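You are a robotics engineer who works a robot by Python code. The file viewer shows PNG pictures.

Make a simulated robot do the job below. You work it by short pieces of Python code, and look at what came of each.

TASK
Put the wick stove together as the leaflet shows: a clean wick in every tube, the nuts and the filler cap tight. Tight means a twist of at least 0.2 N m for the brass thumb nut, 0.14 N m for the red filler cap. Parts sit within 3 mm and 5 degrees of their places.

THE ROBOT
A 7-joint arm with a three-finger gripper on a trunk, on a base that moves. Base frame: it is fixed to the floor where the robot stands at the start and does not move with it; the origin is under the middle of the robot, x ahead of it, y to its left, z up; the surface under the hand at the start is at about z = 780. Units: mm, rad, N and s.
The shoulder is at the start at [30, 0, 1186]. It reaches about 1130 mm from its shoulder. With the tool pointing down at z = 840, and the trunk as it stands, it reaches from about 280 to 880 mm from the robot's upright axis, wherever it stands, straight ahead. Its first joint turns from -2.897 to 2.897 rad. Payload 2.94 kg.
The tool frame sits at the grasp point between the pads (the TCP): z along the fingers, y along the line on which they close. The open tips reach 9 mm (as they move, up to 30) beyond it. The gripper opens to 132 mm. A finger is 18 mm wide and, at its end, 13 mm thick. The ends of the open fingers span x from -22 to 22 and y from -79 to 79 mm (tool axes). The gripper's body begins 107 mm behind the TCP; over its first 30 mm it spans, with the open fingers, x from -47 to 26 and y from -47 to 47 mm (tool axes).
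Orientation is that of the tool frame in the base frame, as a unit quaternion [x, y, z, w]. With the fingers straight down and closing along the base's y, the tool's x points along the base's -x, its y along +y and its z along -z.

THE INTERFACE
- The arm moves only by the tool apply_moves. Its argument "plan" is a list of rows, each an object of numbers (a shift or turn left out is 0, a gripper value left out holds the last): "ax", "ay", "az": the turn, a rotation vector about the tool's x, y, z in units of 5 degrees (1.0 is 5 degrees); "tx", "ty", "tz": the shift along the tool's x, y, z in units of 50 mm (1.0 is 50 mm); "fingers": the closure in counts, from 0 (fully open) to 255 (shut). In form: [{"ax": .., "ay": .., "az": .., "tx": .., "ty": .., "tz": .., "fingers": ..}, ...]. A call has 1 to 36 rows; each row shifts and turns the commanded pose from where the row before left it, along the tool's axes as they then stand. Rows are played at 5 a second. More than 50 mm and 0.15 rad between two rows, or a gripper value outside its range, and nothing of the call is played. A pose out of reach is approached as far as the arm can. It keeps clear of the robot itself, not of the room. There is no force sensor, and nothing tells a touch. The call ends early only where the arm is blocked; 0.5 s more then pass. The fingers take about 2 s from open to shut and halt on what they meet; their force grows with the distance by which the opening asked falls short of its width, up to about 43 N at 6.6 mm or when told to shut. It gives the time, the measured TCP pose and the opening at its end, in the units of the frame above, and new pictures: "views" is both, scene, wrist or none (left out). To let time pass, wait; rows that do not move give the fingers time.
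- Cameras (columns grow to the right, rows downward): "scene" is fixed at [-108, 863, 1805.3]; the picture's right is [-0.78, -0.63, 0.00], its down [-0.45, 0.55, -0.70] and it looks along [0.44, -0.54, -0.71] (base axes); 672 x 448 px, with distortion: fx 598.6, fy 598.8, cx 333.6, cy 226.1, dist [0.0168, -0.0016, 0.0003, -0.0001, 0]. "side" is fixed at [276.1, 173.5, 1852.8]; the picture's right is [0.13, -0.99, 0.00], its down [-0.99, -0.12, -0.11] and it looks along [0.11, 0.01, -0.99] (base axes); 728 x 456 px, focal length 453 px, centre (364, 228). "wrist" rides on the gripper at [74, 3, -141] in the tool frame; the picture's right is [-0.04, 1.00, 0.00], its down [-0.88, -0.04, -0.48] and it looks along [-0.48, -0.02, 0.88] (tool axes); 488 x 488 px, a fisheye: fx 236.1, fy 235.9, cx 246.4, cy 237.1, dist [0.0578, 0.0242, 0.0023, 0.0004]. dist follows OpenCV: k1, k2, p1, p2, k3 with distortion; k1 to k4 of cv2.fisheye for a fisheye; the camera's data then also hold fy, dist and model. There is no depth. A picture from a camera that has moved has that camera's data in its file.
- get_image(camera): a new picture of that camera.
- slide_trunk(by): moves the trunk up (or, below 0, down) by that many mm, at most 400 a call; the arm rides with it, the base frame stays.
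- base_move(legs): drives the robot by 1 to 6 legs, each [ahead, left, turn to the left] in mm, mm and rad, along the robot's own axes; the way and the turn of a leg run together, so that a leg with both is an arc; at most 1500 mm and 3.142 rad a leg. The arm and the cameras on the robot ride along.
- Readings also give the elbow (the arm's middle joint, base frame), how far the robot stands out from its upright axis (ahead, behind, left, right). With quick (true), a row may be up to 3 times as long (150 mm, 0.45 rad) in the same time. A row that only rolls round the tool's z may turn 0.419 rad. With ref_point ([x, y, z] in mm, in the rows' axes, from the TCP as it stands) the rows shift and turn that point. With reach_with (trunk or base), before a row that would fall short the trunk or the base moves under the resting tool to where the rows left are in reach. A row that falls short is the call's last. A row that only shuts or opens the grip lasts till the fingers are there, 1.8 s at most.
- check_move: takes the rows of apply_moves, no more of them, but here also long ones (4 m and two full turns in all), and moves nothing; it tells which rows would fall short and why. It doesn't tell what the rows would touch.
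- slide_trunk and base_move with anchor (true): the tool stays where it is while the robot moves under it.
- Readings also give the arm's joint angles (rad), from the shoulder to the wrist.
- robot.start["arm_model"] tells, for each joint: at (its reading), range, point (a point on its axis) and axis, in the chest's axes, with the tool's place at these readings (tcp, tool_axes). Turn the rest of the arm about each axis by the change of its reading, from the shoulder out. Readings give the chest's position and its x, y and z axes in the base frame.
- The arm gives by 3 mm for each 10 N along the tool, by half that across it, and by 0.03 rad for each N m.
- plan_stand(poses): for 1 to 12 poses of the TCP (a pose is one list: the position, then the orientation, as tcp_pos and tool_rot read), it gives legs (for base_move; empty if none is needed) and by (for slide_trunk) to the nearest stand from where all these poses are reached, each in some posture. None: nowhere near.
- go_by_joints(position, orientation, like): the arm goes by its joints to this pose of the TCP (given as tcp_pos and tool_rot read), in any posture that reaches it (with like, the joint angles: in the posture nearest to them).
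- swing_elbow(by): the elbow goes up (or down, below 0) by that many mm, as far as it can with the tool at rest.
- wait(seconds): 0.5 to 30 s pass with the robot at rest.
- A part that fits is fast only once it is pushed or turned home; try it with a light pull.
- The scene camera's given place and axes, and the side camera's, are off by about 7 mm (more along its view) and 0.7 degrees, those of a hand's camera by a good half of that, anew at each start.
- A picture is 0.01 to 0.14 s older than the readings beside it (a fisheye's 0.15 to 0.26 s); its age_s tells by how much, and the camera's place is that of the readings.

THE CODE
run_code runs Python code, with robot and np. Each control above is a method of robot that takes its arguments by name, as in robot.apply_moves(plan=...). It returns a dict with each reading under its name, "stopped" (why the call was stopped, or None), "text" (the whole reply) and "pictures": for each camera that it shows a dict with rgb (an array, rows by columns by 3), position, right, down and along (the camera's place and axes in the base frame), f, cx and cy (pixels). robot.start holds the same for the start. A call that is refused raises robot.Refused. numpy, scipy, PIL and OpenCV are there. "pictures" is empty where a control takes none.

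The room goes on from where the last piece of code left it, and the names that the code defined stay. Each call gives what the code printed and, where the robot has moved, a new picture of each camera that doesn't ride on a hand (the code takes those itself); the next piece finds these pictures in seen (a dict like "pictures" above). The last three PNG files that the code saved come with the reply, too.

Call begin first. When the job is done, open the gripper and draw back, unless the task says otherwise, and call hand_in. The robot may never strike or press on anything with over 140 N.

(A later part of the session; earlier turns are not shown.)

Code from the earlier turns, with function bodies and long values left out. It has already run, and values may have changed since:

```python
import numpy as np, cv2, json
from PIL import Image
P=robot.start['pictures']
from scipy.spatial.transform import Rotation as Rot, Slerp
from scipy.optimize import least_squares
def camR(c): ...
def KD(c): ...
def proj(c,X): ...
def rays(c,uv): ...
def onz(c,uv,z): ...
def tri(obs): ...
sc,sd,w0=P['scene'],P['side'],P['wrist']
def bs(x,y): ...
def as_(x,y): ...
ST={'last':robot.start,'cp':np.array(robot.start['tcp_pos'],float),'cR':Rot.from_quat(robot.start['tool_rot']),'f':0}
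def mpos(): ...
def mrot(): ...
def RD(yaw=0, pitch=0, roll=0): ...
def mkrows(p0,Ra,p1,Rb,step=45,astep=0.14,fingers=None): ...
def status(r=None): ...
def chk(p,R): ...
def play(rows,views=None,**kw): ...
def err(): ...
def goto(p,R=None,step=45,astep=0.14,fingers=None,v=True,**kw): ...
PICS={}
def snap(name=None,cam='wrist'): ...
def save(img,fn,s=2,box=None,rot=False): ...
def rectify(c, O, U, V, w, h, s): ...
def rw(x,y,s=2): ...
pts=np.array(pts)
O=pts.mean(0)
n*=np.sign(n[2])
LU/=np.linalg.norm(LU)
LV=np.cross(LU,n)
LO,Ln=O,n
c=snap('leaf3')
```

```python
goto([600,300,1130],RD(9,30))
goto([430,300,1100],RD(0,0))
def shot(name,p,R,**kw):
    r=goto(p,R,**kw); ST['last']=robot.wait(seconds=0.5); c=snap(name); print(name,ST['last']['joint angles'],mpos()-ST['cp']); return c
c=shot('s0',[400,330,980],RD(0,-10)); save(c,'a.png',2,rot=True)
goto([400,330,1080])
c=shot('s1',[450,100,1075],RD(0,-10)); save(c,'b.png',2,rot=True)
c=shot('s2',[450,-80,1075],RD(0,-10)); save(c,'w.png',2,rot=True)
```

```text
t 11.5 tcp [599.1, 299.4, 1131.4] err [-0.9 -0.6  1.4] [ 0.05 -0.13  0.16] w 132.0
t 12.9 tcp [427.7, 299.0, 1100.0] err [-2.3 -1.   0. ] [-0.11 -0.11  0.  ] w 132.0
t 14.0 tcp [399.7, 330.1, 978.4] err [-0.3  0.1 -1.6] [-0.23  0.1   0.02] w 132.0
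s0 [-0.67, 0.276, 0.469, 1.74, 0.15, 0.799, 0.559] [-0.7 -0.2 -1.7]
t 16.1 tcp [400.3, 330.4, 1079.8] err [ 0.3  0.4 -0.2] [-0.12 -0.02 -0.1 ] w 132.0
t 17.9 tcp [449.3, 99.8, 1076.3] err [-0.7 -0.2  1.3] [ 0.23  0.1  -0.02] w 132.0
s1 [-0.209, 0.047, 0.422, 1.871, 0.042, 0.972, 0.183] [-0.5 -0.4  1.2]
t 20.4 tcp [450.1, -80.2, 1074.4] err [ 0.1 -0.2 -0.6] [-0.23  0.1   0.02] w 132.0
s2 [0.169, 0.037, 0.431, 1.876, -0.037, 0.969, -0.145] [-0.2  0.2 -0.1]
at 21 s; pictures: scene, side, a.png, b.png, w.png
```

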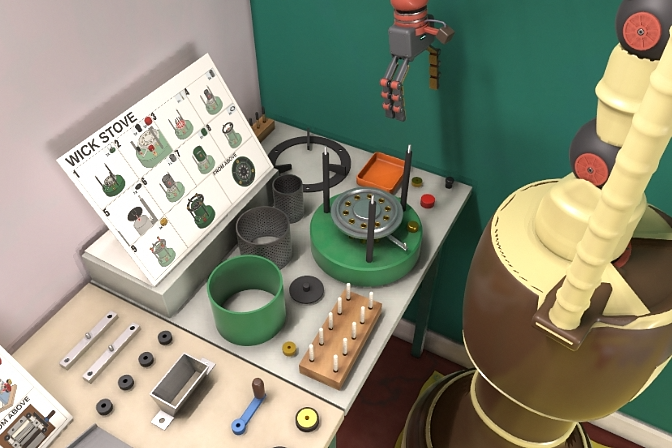

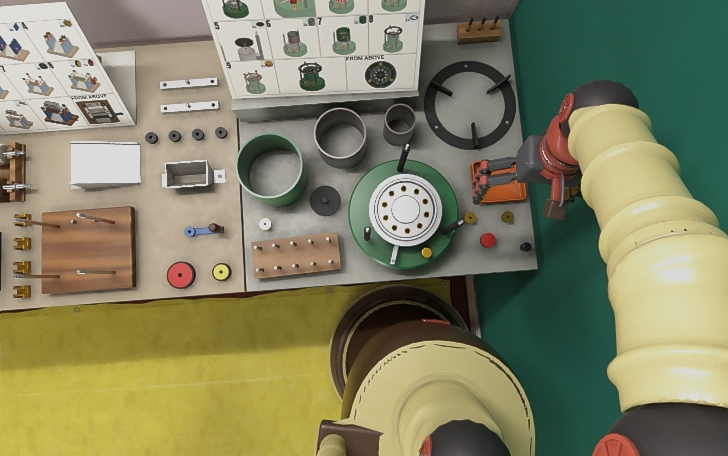

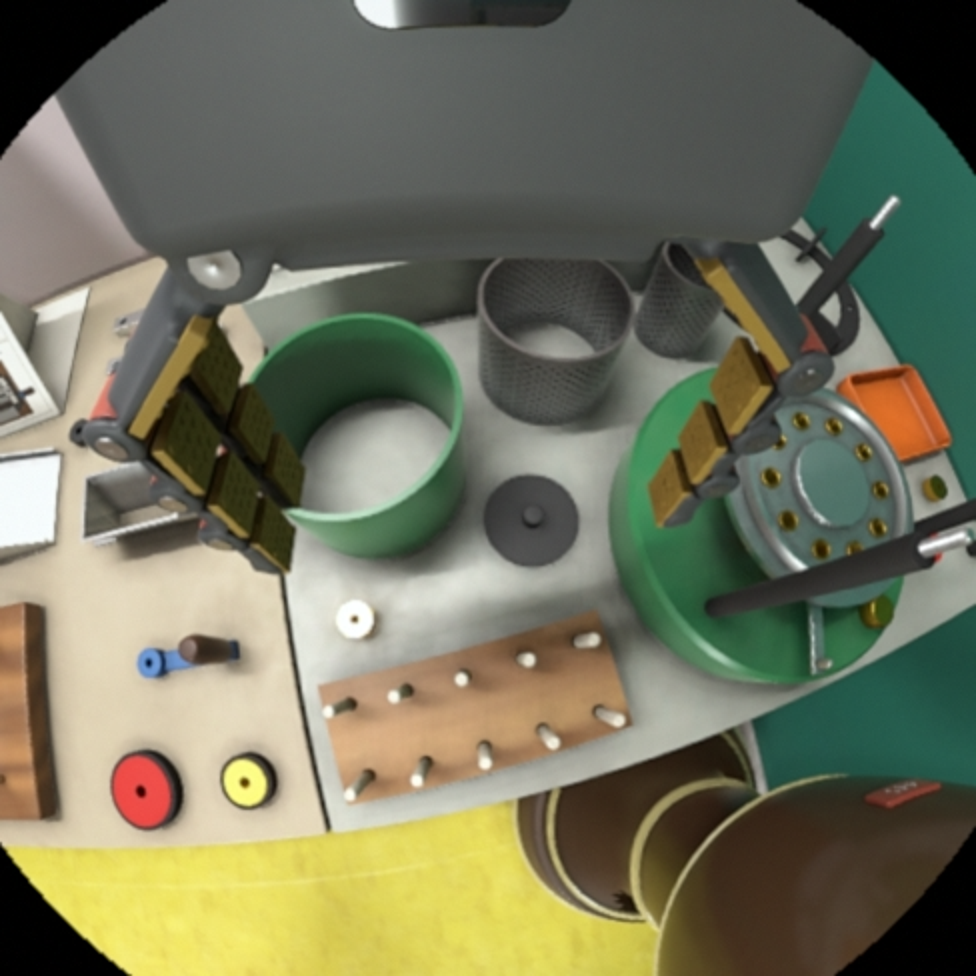

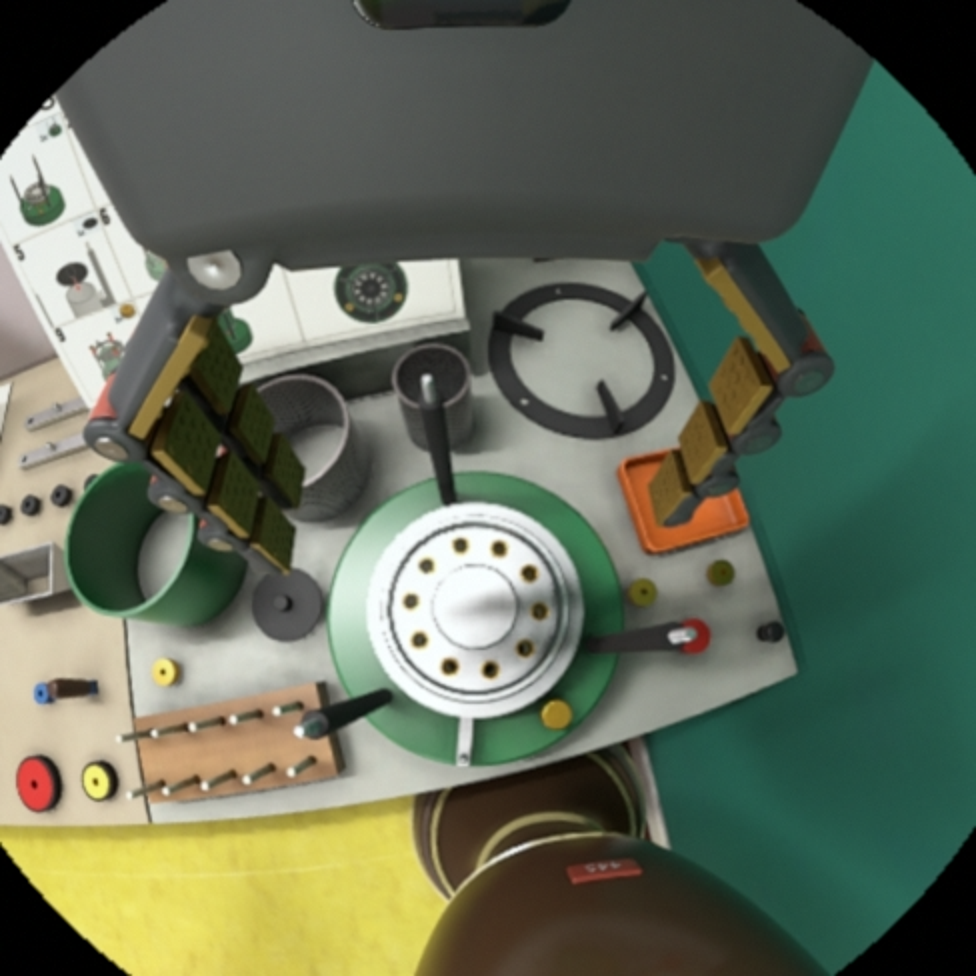

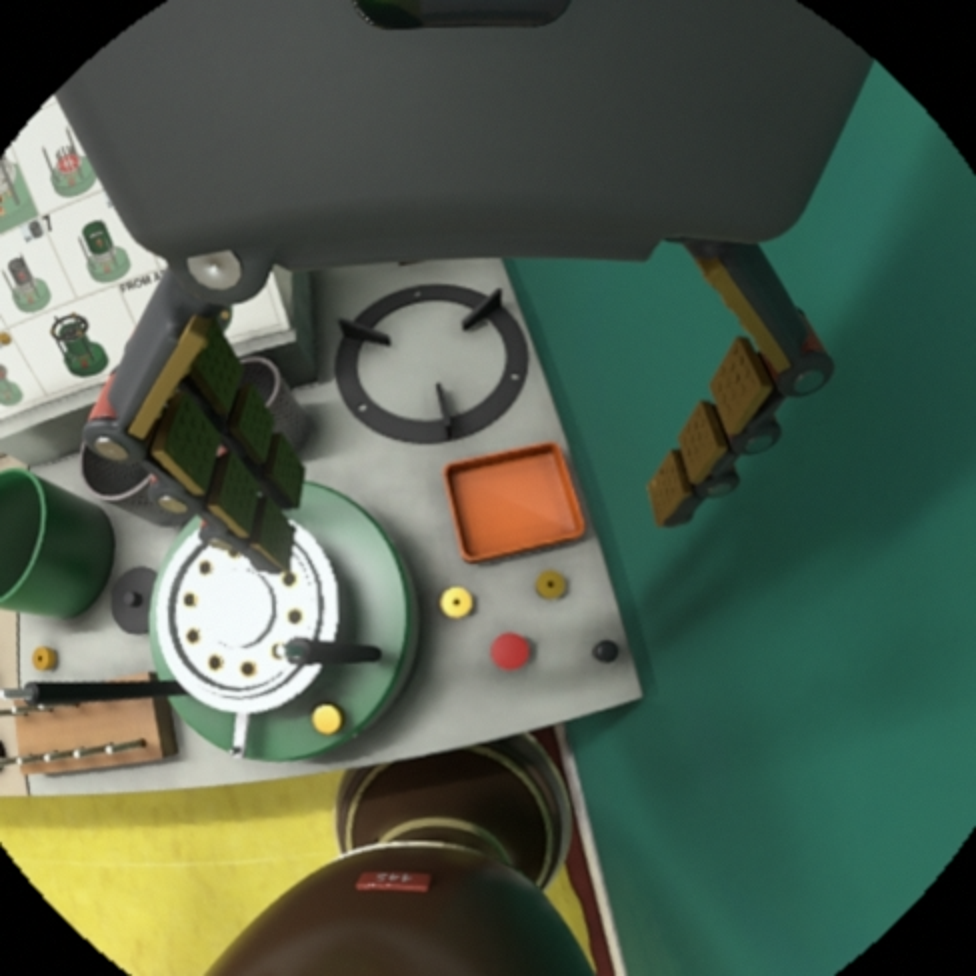

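```python
C0=np.array([430,100,0.])
def around(yaw,pitch,z,off=0,lat=0):
    d=Rot.from_euler('z',yaw,degrees=True).apply([off,lat,0]); return np.array([430+d[0],100+d[1],z])
views=[('k0',0,-15,1060,-10,0),('k1',45,0,1060,10,0),('k2',90,-10,1060,0,0),('k3',135,0,1060,10,0),('k4',170,-10,1060,0,0)]
for n_,y,p,z,o,l in views:
    c=shot(n_,around(y,p,z,o,l),RD(y,p))
print(ST['last']['text'])
save(np.hstack([PICS['k0']['rgb'],PICS['k2']['rgb'],PICS['k4']['rgb']]),'a.png',1.2)
```

```text
t 22.4 tcp [420.1, 100.6, 1061.6] err [0.1 0.6 1.6] [-0.08 -0.05  0.24] w 132.0
k0 [-0.216, 0.051, 0.449, 1.89, 0.065, 1.009, 0.171] [0.  0.9 1.4]
t 24.6 tcp [436.7, 107.5, 1059.4] err [-0.37  0.43 -0.6 ] [-0.42 -0.18  0.03] w 132.0
k1 [-0.262, -0.084, 0.492, 1.993, -0.007, 0.735, -0.513] [ 0.03  0.53 -0.6 ]
t 26.6 tcp [430.5, 100.7, 1059.1] err [ 0.5  0.7 -0.9] [ 0.1  -0.14  0.26] w 132.0
k2 [-0.351, -0.059, 0.483, 1.986, -0.225, 0.801, -1.056] [ 0.5  0.6 -0.9]
t 28.7 tcp [423.5, 108.8, 1059.2] err [ 0.57  1.73 -0.8 ] [ 0.17 -0.19  0.23] w 132.0
k3 [-0.267, -0.094, 0.469, 2.04, 0.0, 0.721, -2.087] [ 0.47  1.63 -0.8 ]
t 30.6 tcp [429.4, 100.9, 1060.1] err [-0.6  0.9  0.1] [-0.29  0.13  0.3 ] w 132.0
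k4 [-0.3, -0.175, 0.497, 2.121, -0.161, 0.55, -2.538] [-0.4  1.   0.1]
time_s: 31.1
tcp_pos: [429.6, 101.0, 1060.1]
tool_rot: [0.992, -0.086, 0.087, 0.01]
gripper_width: 132.0
joint angles: [-0.3, -0.175, 0.497, 2.121, -0.161, 0.55, -2.538]
elbow: [97.5, 22.8, 1611.8]
trunk travel left (down, up): [-256.0, 284.0]
robot x, y, heading: [-1.6, 3.8, 0.003]
stands out: [497.0, 270.0, 272.0, 270.0]
chest position: [2.2, 1.6, 1193.5]
chest axes: [[1.0, 0.0, -0.0013], [0.0, 1.0, -0.0007], [0.0013, 0.0007, 1.0]]
at 31 s; pictures: scene, side, a.png
```

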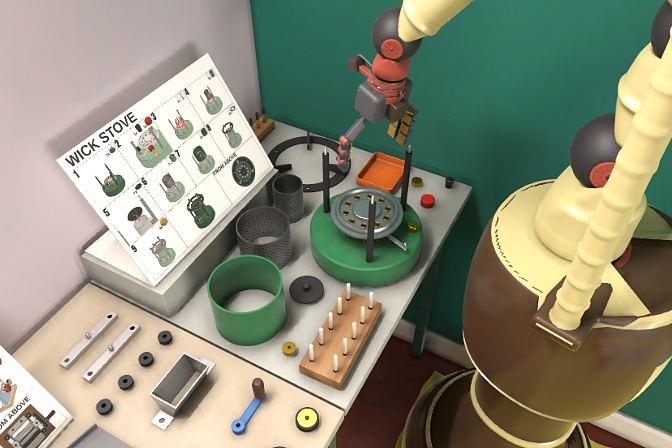

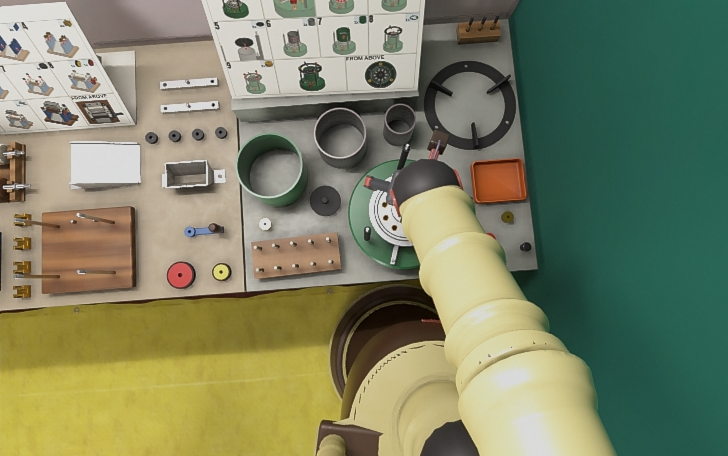

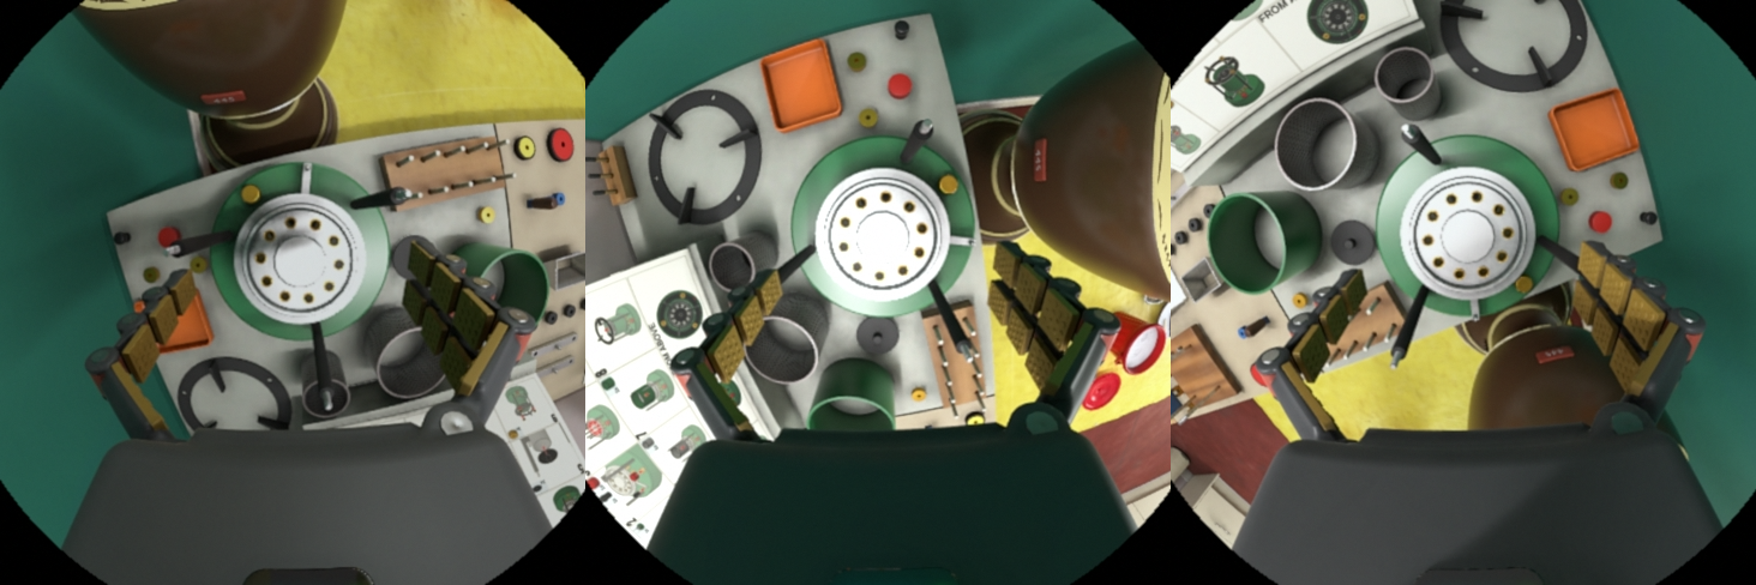

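```python
goto(around(90,0,1070),RD(90,0),v=False); goto(around(0,0,1070),RD(0,0),v=False)
views=[('k5',-45,-5,1060,0,0),('k6',-90,5,1060,20,0),('k7',-135,-10,1060,0,0),('k8',-60,15,1070,20,0),('k9',0,20,1070,0,0)]
for n_,y,p,z,o,l in views:
    c=shot(n_,around(y,p,z,o,l),RD(y,p))
c=shot('k10',[430,140,1085],RD(0,0,-20))
c=shot('k11',[430,80,1085],RD(0,0,20))
c=shot('k12',[430,100,1150],RD(0,-10,0))
c=shot('k13',[430,100,1060],RD(0,0,0))
save(np.hstack([PICS['k6']['rgb'],PICS['k9']['rgb'],PICS['k11']['rgb']]),'a.png',1.2)
for k in ['k0','k4','k7','k9']:
    c=PICS[k]; Rm=Rot.from_quat(c['rot']); print(Rm.inv().apply(c['position']-c['tcp']), (Rm.inv().as_matrix()@camR(c)).T.round(4).tolist())
```

```text
t 38.1 tcp [429.5, 100.8, 1058.2] err [-0.5  0.8 -1.8] [-0.1   0.01 -0.32] w 132.0
k5 [-0.199, -0.061, 0.487, 1.986, 0.103, 0.777, 0.911] [-0.4  0.9 -1.7]
t 40.2 tcp [429.2, 81.5, 1059.5] err [-0.8  1.5 -0.5] [-0.27 -0.26 -0.39] w 132.0
k6 [-0.255, -0.089, 0.497, 2.012, -0.129, 0.745, 1.925] [-0.5  1.7 -1. ]
t 42.2 tcp [429.9, 100.9, 1060.3] err [-0.1  0.9  0.3] [-0.11 -0.1  -0.17] w 132.0
k7 [-0.183, -0.183, 0.529, 2.1, 0.18, 0.559, 2.393] [0.2 0.9 0.3]
t 45.7 tcp [439.6, 84.0, 1067.9] err [-0.4   1.32 -2.1 ] [-0.17  0.09 -0.09] w 132.0
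k8 [-0.368, -0.119, 0.503, 2.039, -0.405, 0.717, 1.721] [-0.5   1.32 -2.  ]
t 48.3 tcp [429.7, 100.5, 1069.8] err [-0.3  0.5 -0.2] [ 0.11 -0.17  0.02] w 132.0
k9 [-0.311, -0.222, 0.435, 2.281, -0.33, 0.326, 0.609] [-0.3  0.5  0. ]
t 50.6 tcp [429.4, 140.6, 1082.7] err [-0.6  0.6 -2.3] [-0.04 -0.27 -0.19] w 132.0
k10 [-0.527, 0.059, 0.347, 1.96, -0.365, 0.983, 0.766] [-0.4  0.8 -2.5]
t 53.3 tcp [430.1, 80.8, 1084.2] err [ 0.1  0.8 -0.8] [ 0.17 -0.09 -0.13] w 132.0
k11 [0.031, -0.086, 0.396, 2.091, 0.496, 0.812, -0.387] [ 0.1  0.8 -0.8]
t 55.1 tcp [428.2, 99.6, 1149.8] err [-1.8 -0.4 -0.2] [-0.11 -0.13  0.01] w 132.0
k12 [-0.222, -0.007, 0.258, 1.941, 0.042, 1.117, 0.201] [-1.7 -0.2 -0.3]
t 57.1 tcp [429.8, 99.9, 1057.3] err [-0.2 -0.1 -2.7] [ 0.11 -0.11 -0.11] w 132.0
k13 [-0.243, -0.04, 0.386, 2.077, 0.005, 0.714, 0.239] [ 0.  0. -3.]
[  74.27    3.22 -139.81] [[-0.0454, 0.999, -0.003], [-0.8781, -0.0413, -0.4767], [-0.4763, -0.0191, 0.8791]]
[  74.11    3.88 -139.29] [[-0.0426, 0.9991, -0.0011], [-0.8788, -0.038, -0.4757], [-0.4753, -0.0193, 0.8796]]
[  72.78    3.07 -140.9 ] [[-0.0431, 0.9991, -0.0022], [-0.8781, -0.0389, -0.4769], [-0.4766, -0.0186, 0.8789]]
[  74.22    3.51 -140.74] [[-0.0438, 0.999, 0.0026], [-0.8796, -0.0373, -0.4742], [-0.4737, -0.023, 0.8804]]
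at 58 s; pictures: scene, side, a.png
```

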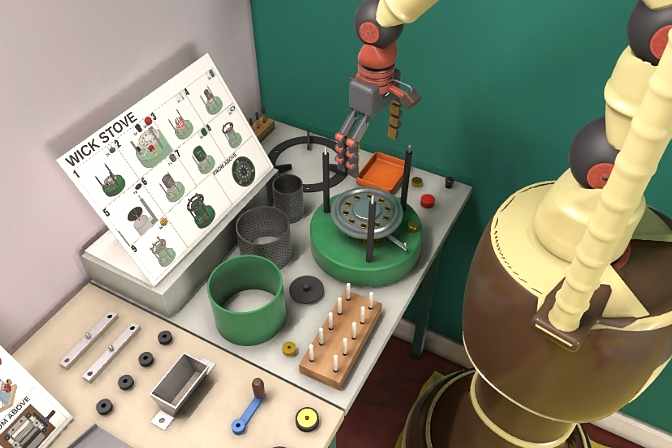

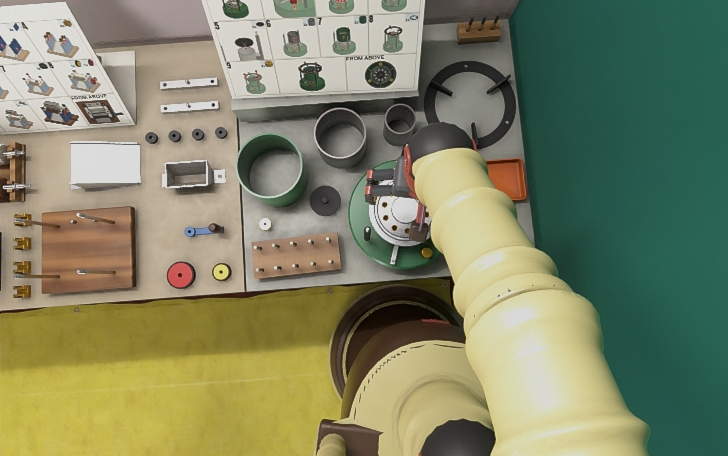

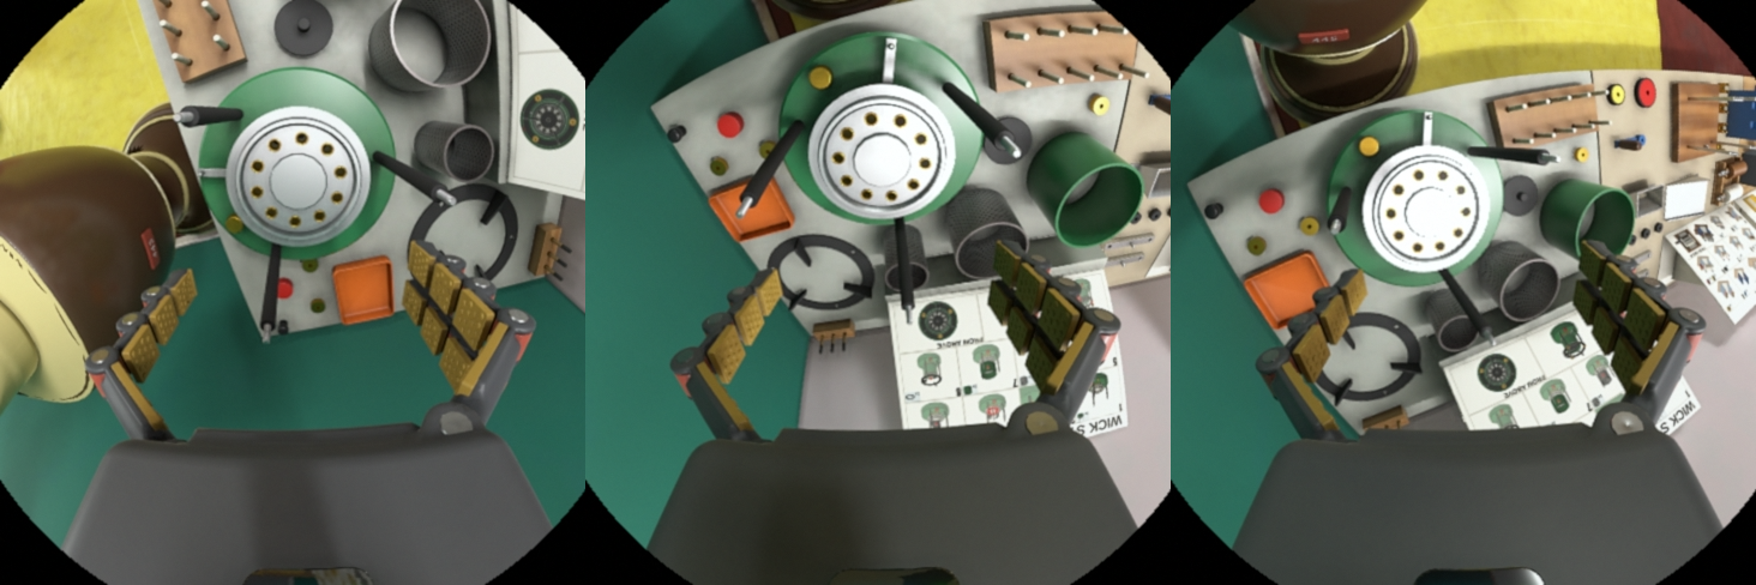

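```python
def topview(c,cx,cy,z,w,h=None,s=4):
    return rectify(c,[cx,cy,z],[0,-1,0],[-1,0,0],w,h or w,s)
def tv2w(px,py,cx,cy,z,w,h,s):
    return np.array([cx-((py+.5)/s-h/2),cy-((px+.5)/s-w/2),z])
ks=['k%d'%i for i in range(14)]+['s1']
ims=[topview(PICS[k],430,100,900,140,s=2.5) for k in ks]
save(np.vstack([np.hstack(ims[i*5:i*5+5]) for i in range(3)]),'a.png',1)
```

```text
at 58 s; pictures: a.png
```

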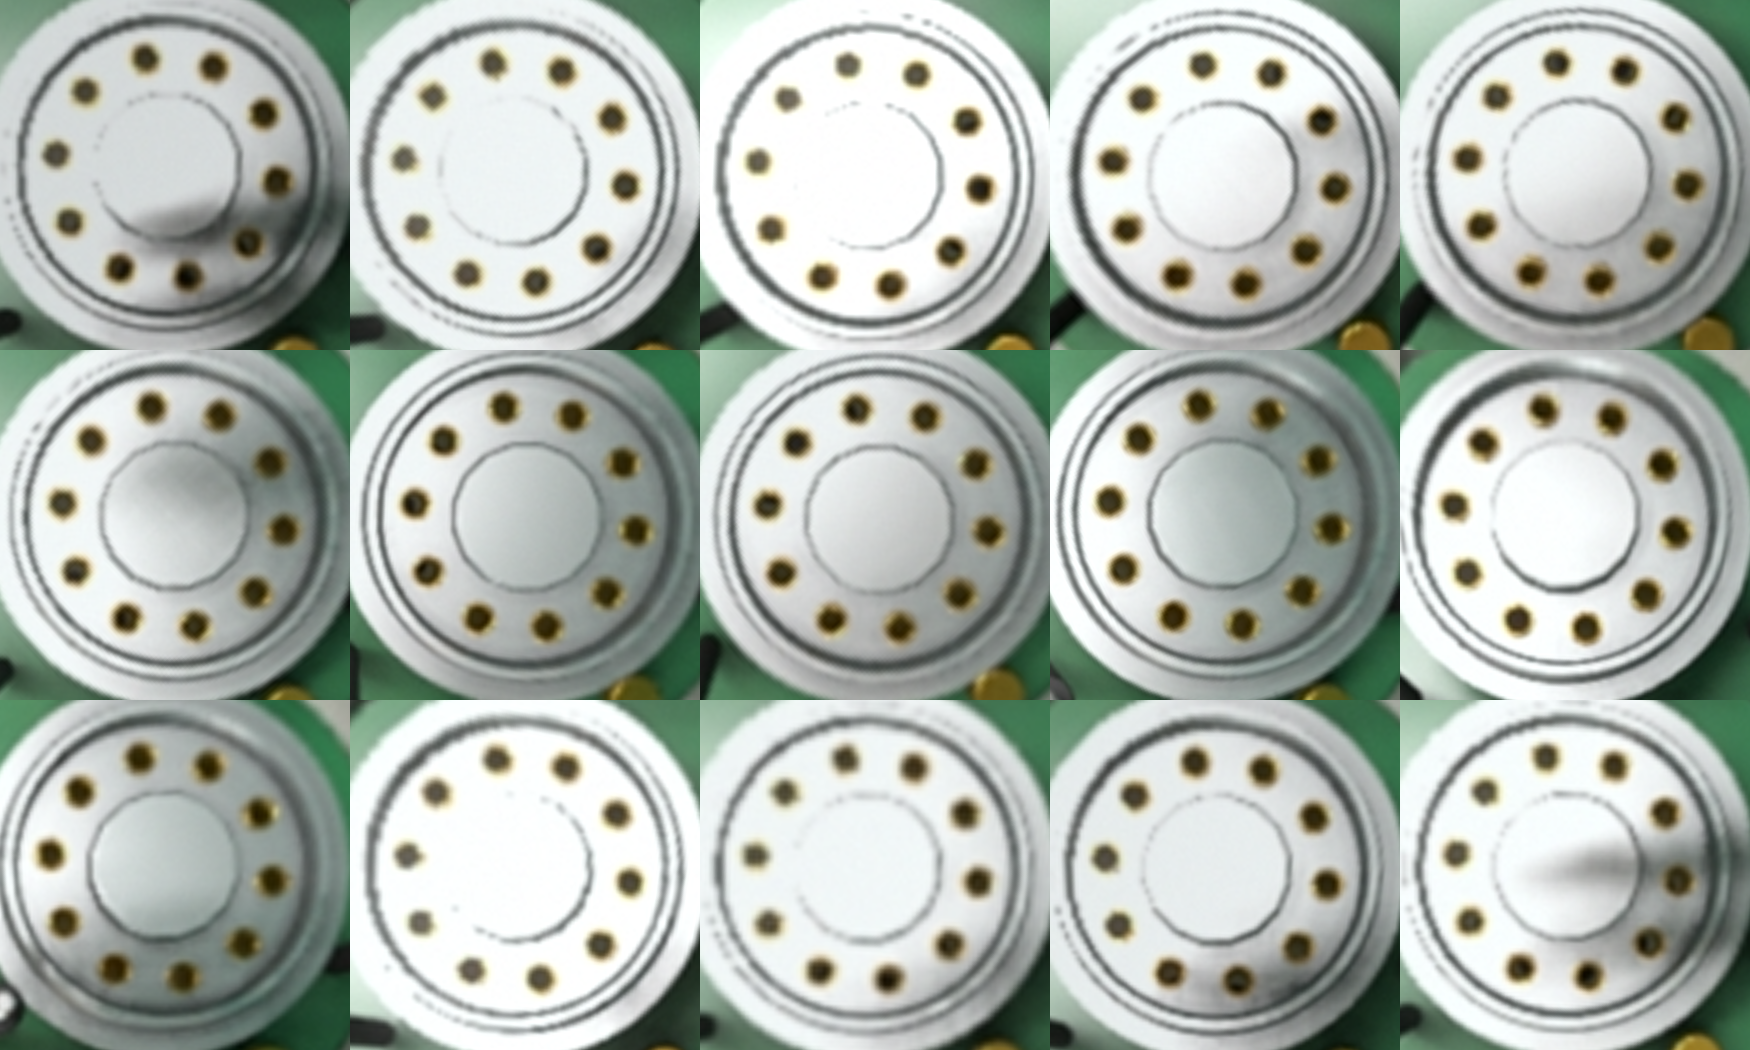

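```python
from scipy import ndimage as ndi
def blob(c,X,rad,chan,search=6,s=5,sign=-1):
    # find a disc of radius rad (mm) in the plane z=X[2] near X; returns pixel in the picture and world point
    w=2*(search+rad*2.2); im=topview(c,X[0],X[1],X[2],w,s=s).astype(np.float32)
    g=chan(im)*sign; n=im.shape[0]
    yy,xx=np.mgrid[:n,:n]; 
    k=int(rad*1.7*s); ky,kx=np.mgrid[-k:k+1,-k:k+1]; rr=np.hypot(kx,ky)/s
    a=(rr<rad).astype(np.float32); b=((rr>=rad*1.15)&(rr<rad*1.7)).astype(np.float32)
    resp=cv2.filter2D(g,-1,a/a.sum()-b/b.sum())
    cen=w/2*s-.5
    resp[np.hypot(xx-cen,yy-cen)>search*s]=-1e9
    y,x=np.unravel_index(resp.argmax(),resp.shape); sc_=resp.max(); x=float(x);y=float(y)
    for _ in range(5):
        r=np.hypot(xx-x,yy-y)/s; ring=(r>rad*1.3)&(r<rad*1.7)
        A=np.c_[np.ones(ring.sum()),xx[ring],yy[ring]]; co=np.linalg.lstsq(A,g[ring],rcond=None)[0]
        d=g-(co[0]+co[1]*xx+co[2]*yy); top=np.percentile(d[r<rad*.8],40)
        wt=np.clip((d/max(top,1e-3)-.25)/.5,0,1)*(r<rad*1.35)
        if wt.sum()<1: break
        x=(wt*xx).sum()/wt.sum(); y=(wt*yy).sum()/wt.sum()
    W=tv2w(x,y,X[0],X[1],X[2],w,w,s)
    return proj(c,W)[0],W,sc_,np.sqrt(wt.sum()/np.pi)/s
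blue=lambda im: im[...,2]
OBS=[]
ang0=np.radians(12)
for k in ks:
    c=PICS[k]; out=[]
    for i in range(10):
        a=ang0+i*np.pi/5; X=np.array([432+44.5*np.cos(a),101+44.5*np.sin(a),900])
        uv,W,sc_,rr=blob(c,X,5.5,blue,search=8); OBS.append((k,'t%d'%i,uv)); out.append(W)
    out=np.array(out); print(k,out.mean(0),np.hypot(*(out-out.mean(0))[:,:2].T).round(1))
def toolpose(c,mode):
    if mode=='tcp': return c['tcp'],Rot.from_quat(c['rot']).as_matrix()
    Rt=camR(c)@RCN.T; return c['position']-Rt@PCN,Rt
Rs=[Rot.from_matrix(Rot.from_quat(PICS[k]['rot']).inv().as_matrix()@camR(PICS[k])) for k in PICS]
RCN=Rot.concatenate(Rs).mean().as_matrix(); 
pp=np.array([Rot.from_quat(PICS[k]['rot']).inv().apply(PICS[k]['position']-PICS[k]['tcp']) for k in PICS]); PCN=pp.mean(0); print(PCN,pp.std(0),RCN.T.round(4).tolist())
def calcam(c,he,mode='avg',d=None):
    if mode=='avg':
        p1,R1=toolpose(c,'tcp'); p2,R2=toolpose(c,'cam'); p=(p1+p2)/2; Rt=Rot.from_matrix([R1,R2]).mean().as_matrix()
    else: p,Rt=toolpose(c,mode)
    if d is not None: p=p+d[:3]; Rt=Rot.from_rotvec(d[3:]/1000).as_matrix()@Rt
    Rc=Rt@Rot.from_rotvec(he[3:6]/1000).as_matrix()@RCN
    o=dict(c); o['position']=p+Rt@(PCN+he[:3]); o['right'],o['down'],o['along']=Rc.T; o['tp']=p;o['tR']=Rt
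    return o
def ringpts(q): 
    a=q[4]+np.arange(10)*np.pi/5; return np.c_[q[0]+q[3]*np.cos(a),q[1]+q[3]*np.sin(a),np.full(10,q[2])]
for mode in ['tcp','cam','avg']:
    def f(x):
        T=ringpts(x[6:]); res=[]
        for k in ks:
            uv=np.array([o[2] for o in OBS if o[0]==k]); res.append((proj(calcam(PICS[k],x[:6],mode),T)-uv).ravel())
        return np.r_[np.concatenate(res),x[:3]/4*.3,x[3:6]/7*.3]
    s_=least_squares(f,np.r_[np.zeros(6),432,101,900,44.5,ang0]); print(mode,s_.x,np.sqrt(np.mean(s_.fun[:-6]**2)))
    print(s_.fun[:-6].reshape(len(ks),10,2).mean(1).T)
```

```text
k0 [432.83 103.3  900.  ] [44.4 44.6 44.4 44.4 44.5 44.3 44.6 44.3 44.4 44.4]
k1 [430.81 104.01 900.  ] [44.6 44.8 44.6 44.6 44.7 44.6 44.6 44.6 44.6 44.6]
k2 [429.73 102.19 900.  ] [44.9 44.8 44.9 44.7 44.7 44.7 44.5 44.7 44.7 44.6]
k3 [429.99 100.21 900.  ] [44.6 44.5 44.7 44.6 44.6 44.5 44.6 44.6 44.6 44.6]
k4 [431.19  98.73 900.  ] [44.3 44.2 44.4 44.3 44.4 44.4 44.2 44.3 44.4 44.4]
k5 [433.24 100.73 900.  ] [44.6 44.6 44.5 44.5 44.7 44.5 44.4 44.6 44.5 44.5]
k6 [433.14  99.86 900.  ] [44.6 44.5 44.4 44.5 44.5 44.5 44.4 44.5 44.5 44.6]
k7 [432.53  98.62 900.  ] [44.5 44.4 44.5 44.6 44.5 44.6 44.5 44.3 44.6 44.6]
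k8 [433.84 101.73 900.  ] [44.5 44.6 44.5 44.5 44.5 44.6 44.6 44.4 44.7 44.5]
k9 [432.11 103.94 900.  ] [44.5 44.5 44.5 44.4 44.6 44.4 44.4 44.5 44.4 44.4]
k10 [432.84 105.38 900.  ] [44.5 44.6 44.6 44.6 44.5 44.5 44.6 44.6 44.8 44.5]
k11 [432.31 102.4  900.  ] [44.6 44.9 44.8 44.8 44.8 44.8 44.8 44.7 44.8 44.8]
k12 [432.31 103.13 900.  ] [44.7 44.8 44.9 45.  45.  44.8 44.7 44.8 44.9 44.7]
k13 [431.32 103.37 900.  ] [44.5 44.5 44.7 44.6 44.6 44.3 44.3 44.6 44.5 44.4]
s1 [433.06 103.01 900.  ] [44.7 44.5 44.6 44.5 44.5 44.6 44.5 44.7 44.7 44.6]
[  73.64    3.24 -141.3 ] [0.82 0.94 1.09] [[-0.0436, 0.999, -0.0011], [-0.8788, -0.0389, -0.4755], [-0.4751, -0.0198, 0.8797]]
tcp [  4.09  -4.61  -1.55  -5.83  -5.54  -9.25 432.19 101.53 895.25  45.53   0.2 ] 0.36149378227052004
[[ 0.09  0.64  0.02 -0.17 -0.22  0.32  0.48 -0.18 -0.1  -0.53 -0.53 -0.21  0.34  0.18 -0.11]
 [-0.55 -0.11  0.67 -0.25 -0.47  0.    0.49  0.22  0.06 -0.51  0.56 -0.22  0.04 -0.04  0.13]]
cam [  3.97  -1.62  -2.66   2.44  -2.63  -4.02 431.71 101.13 892.71  46.04   0.2 ] 0.354375785097902
[[-0.23 -0.35  0.05  0.27 -0.29  0.86  0.57 -0.29  0.1  -0.42 -0.19 -0.16  0.07 -0.12  0.11]
 [-0.37 -0.36 -0.13  0.31  0.62 -0.49 -0.1  -0.15  0.24 -0.23 -0.37  0.05  0.2   0.67  0.11]]
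avg [  4.01  -3.07  -1.88  -1.51  -4.32  -6.66 431.94 101.33 894.17  45.73   0.2 ] 0.2674726480617922
[[-0.07  0.14  0.03  0.05 -0.25  0.59  0.52 -0.23  0.   -0.47 -0.38 -0.18  0.21  0.03  0.  ]
 [-0.44 -0.24  0.28  0.03  0.09 -0.24  0.19  0.04  0.14 -0.37  0.09 -0.09  0.11  0.32  0.11]]
at 58 s; pictures: none, as the robot has not moved
```

```python
HE=s_.x[:6].copy()
def cc(k): return calcam(PICS[k] if isinstance(k,str) else k,HE)
def grid(im,cx,cy,w,h,s,stepmm=50):
    im=im.copy()
    for y in np.arange(np.ceil((cy-w/2)/stepmm)*stepmm,cy+w/2,stepmm):
        px=int((cy-y+w/2)*s); cv2.line(im,(px,0),(px,12),(255,0,255),1); cv2.putText(im,'%d'%y,(px+2,22),0,0.45,(255,0,255),1)
        for x in np.arange(np.ceil((cx-h/2)/stepmm)*stepmm,cx+h/2,stepmm):
            py=int((cx-x+h/2)*s); cv2.drawMarker(im,(px,py),(255,0,255),0,6,1)
    for x in np.arange(np.ceil((cx-h/2)/stepmm)*stepmm,cx+h/2,stepmm):
        py=int((cx-x+h/2)*s); cv2.putText(im,'%d'%x,(2,py),0,0.45,(255,0,255),1)
    return im
def tv(c,cx,cy,z,w,h,s,fn=None,g=50):
    im=grid(topview(c,cx,cy,z,w,h,s),cx,cy,w,h,s,g)
    if fn: Image.fromarray(im).save(fn)
    return im
tv(cc('k2'),560,100,785,800,640,1.7,'a.png'); tv(cc('k9'),560,100,785,800,640,1.7,'b.png');
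```

```text
at 58 s; pictures: a.png, b.png
```

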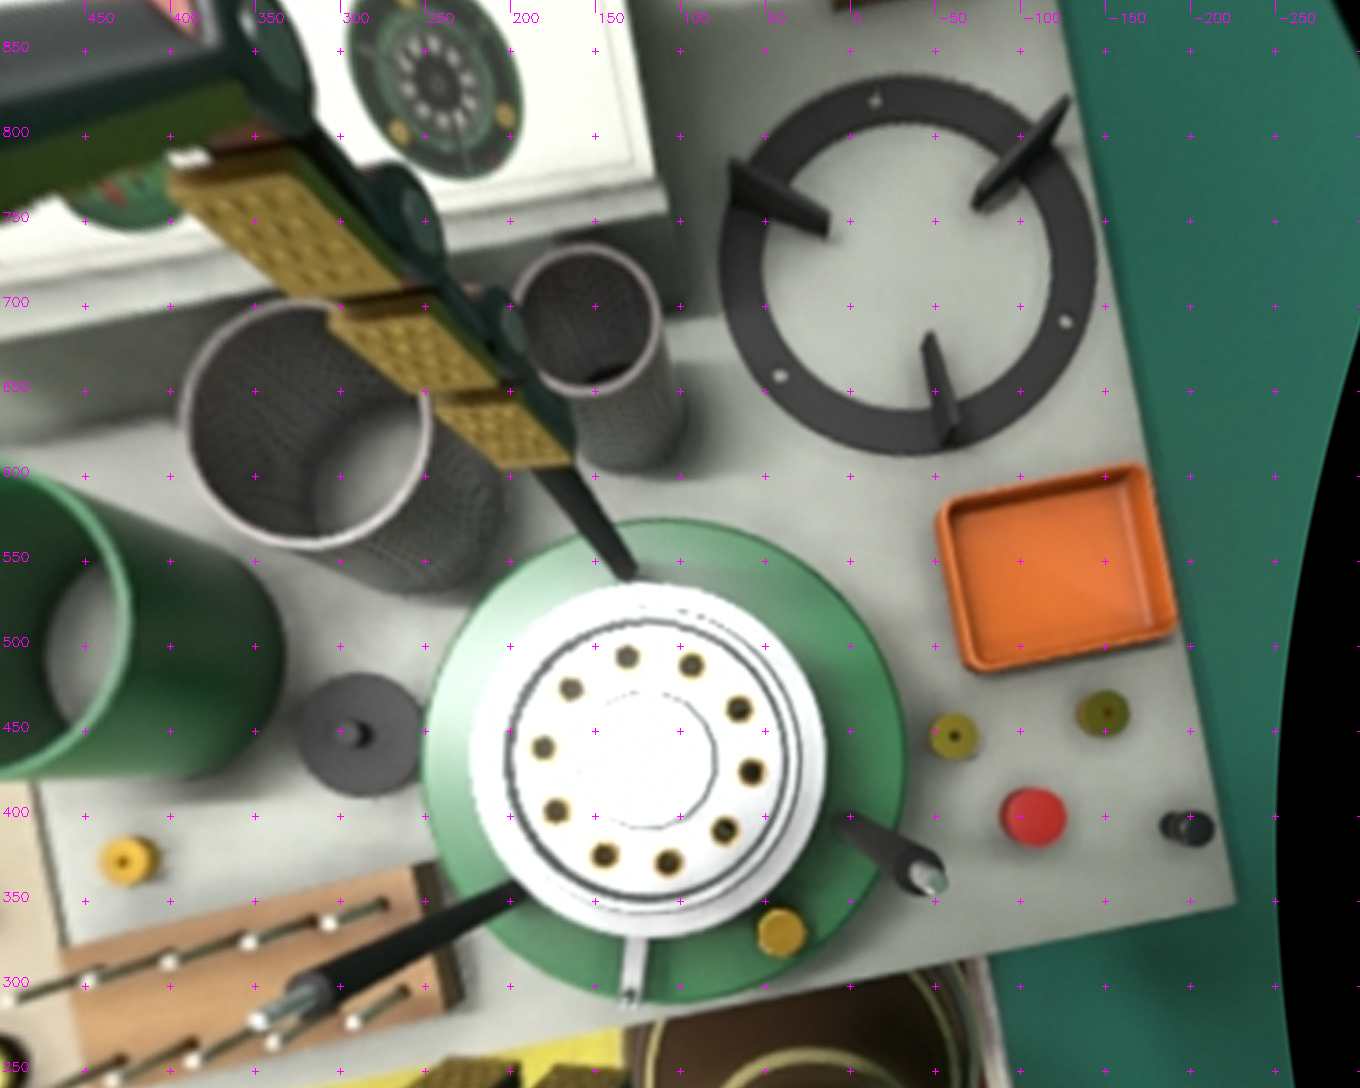

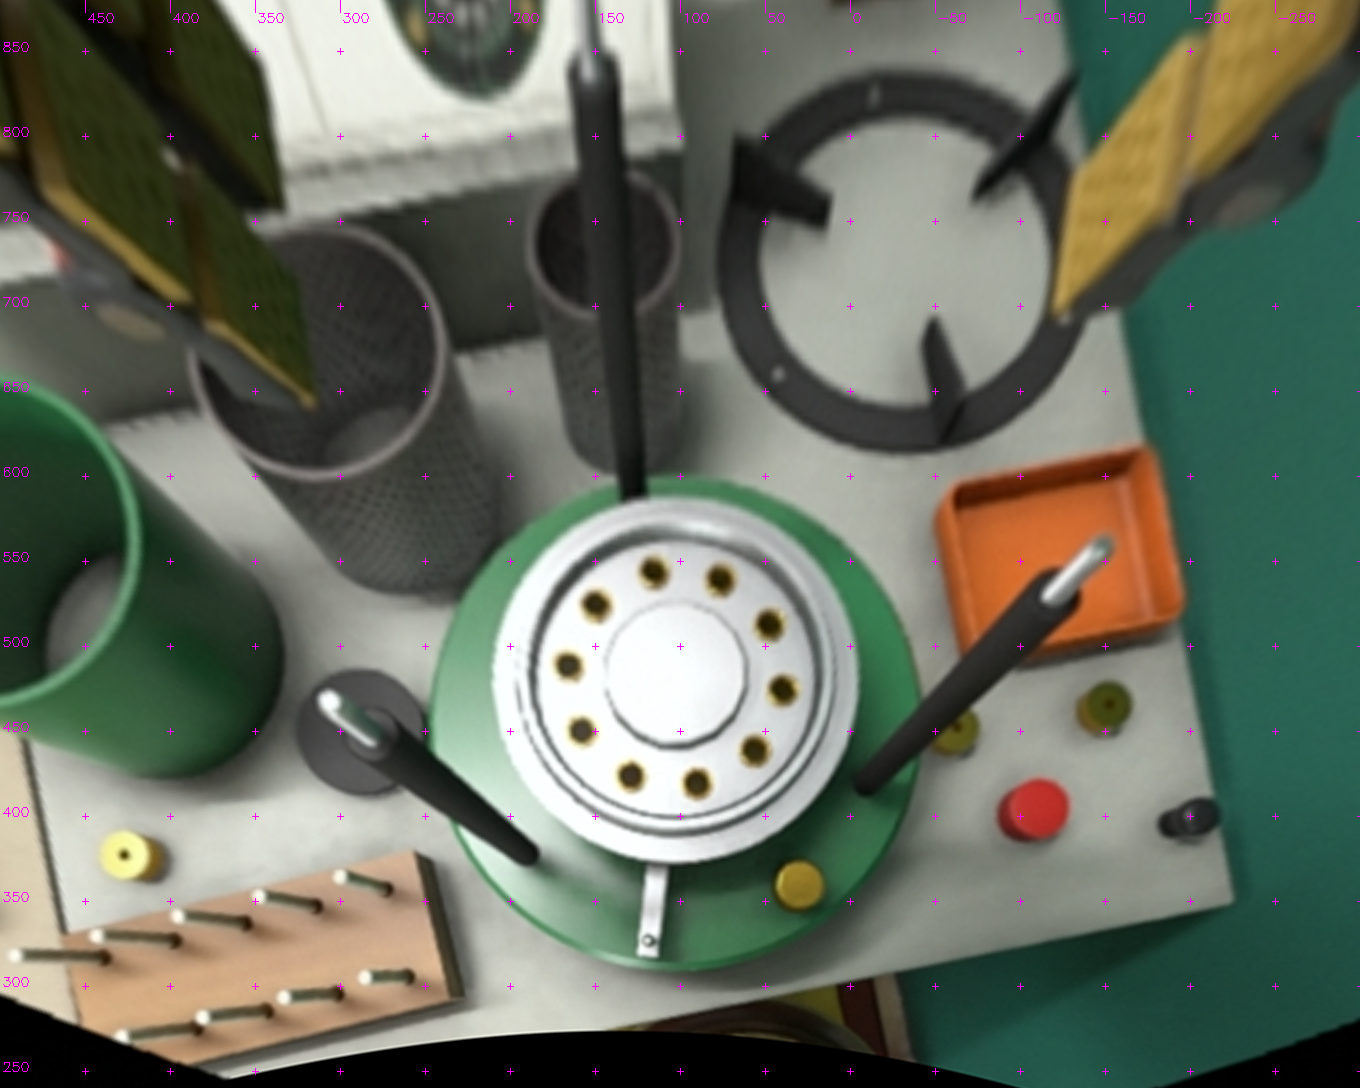

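```python
gray=lambda im: im.mean(2)
redness=lambda im: im[...,0]-im[...,1]
yel=lambda im: (im[...,0]+im[...,1])/2-im[...,2]
rg=lambda im:(im[...,0]+im[...,1])/2
PICS['w0']=dict(P['wrist'],tcp=np.array(robot.start['tcp_pos']),rot=np.array(robot.start['tool_rot'])/np.linalg.norm(robot.start['tool_rot']))
allk=ks+['s0','s2','w0']
FE={'cap':([399,-103,790],18,redness,1,8),'nutA':([376,412,794],2.6,rg,-1,5),'nutB':([446,-56,794],2.6,rg,-1,5),'nutC':([459,-143,794],2.6,rg,-1,5),
'h0':([660,42,783],3.5,gray,1,6),'h1':([692,-127,783],3.5,gray,1,6),'h2':([822,-15,783],3.5,gray,1,6),'fill':([347,46,850],12,lambda im:im[...,0]-im[...,2],1,8),'disc':([449,288,784],36,gray,-1,6)}
mont=[];cand={}
for n_,(X,rad,ch,sg,se) in FE.items():
    row=[]
    for k in allk:
        c=cc(k); uv,W,sc_,rr=blob(c,np.array(X,float),rad,ch,search=se,sign=sg,s=5 if rad<15 else 2.5)
        cand[(k,n_)]=(uv,W,sc_,rr)
        w=max(rad*3.2,36); im=topview(c,W[0],W[1],W[2],w,s=96.01/w).copy(); cv2.circle(im,(48,48),int(rad*96/w),(0,255,255),1); row.append(im)
    mont.append(np.hstack(row))
save(np.vstack(mont),'a.png',1); print(allk)
```

```text
['k0', 'k1', 'k2', 'k3', 'k4', 'k5', 'k6', 'k7', 'k8', 'k9', 'k10', 'k11', 'k12', 'k13', 's1', 's0', 's2', 'w0']
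at 58 s; pictures: a.png
```

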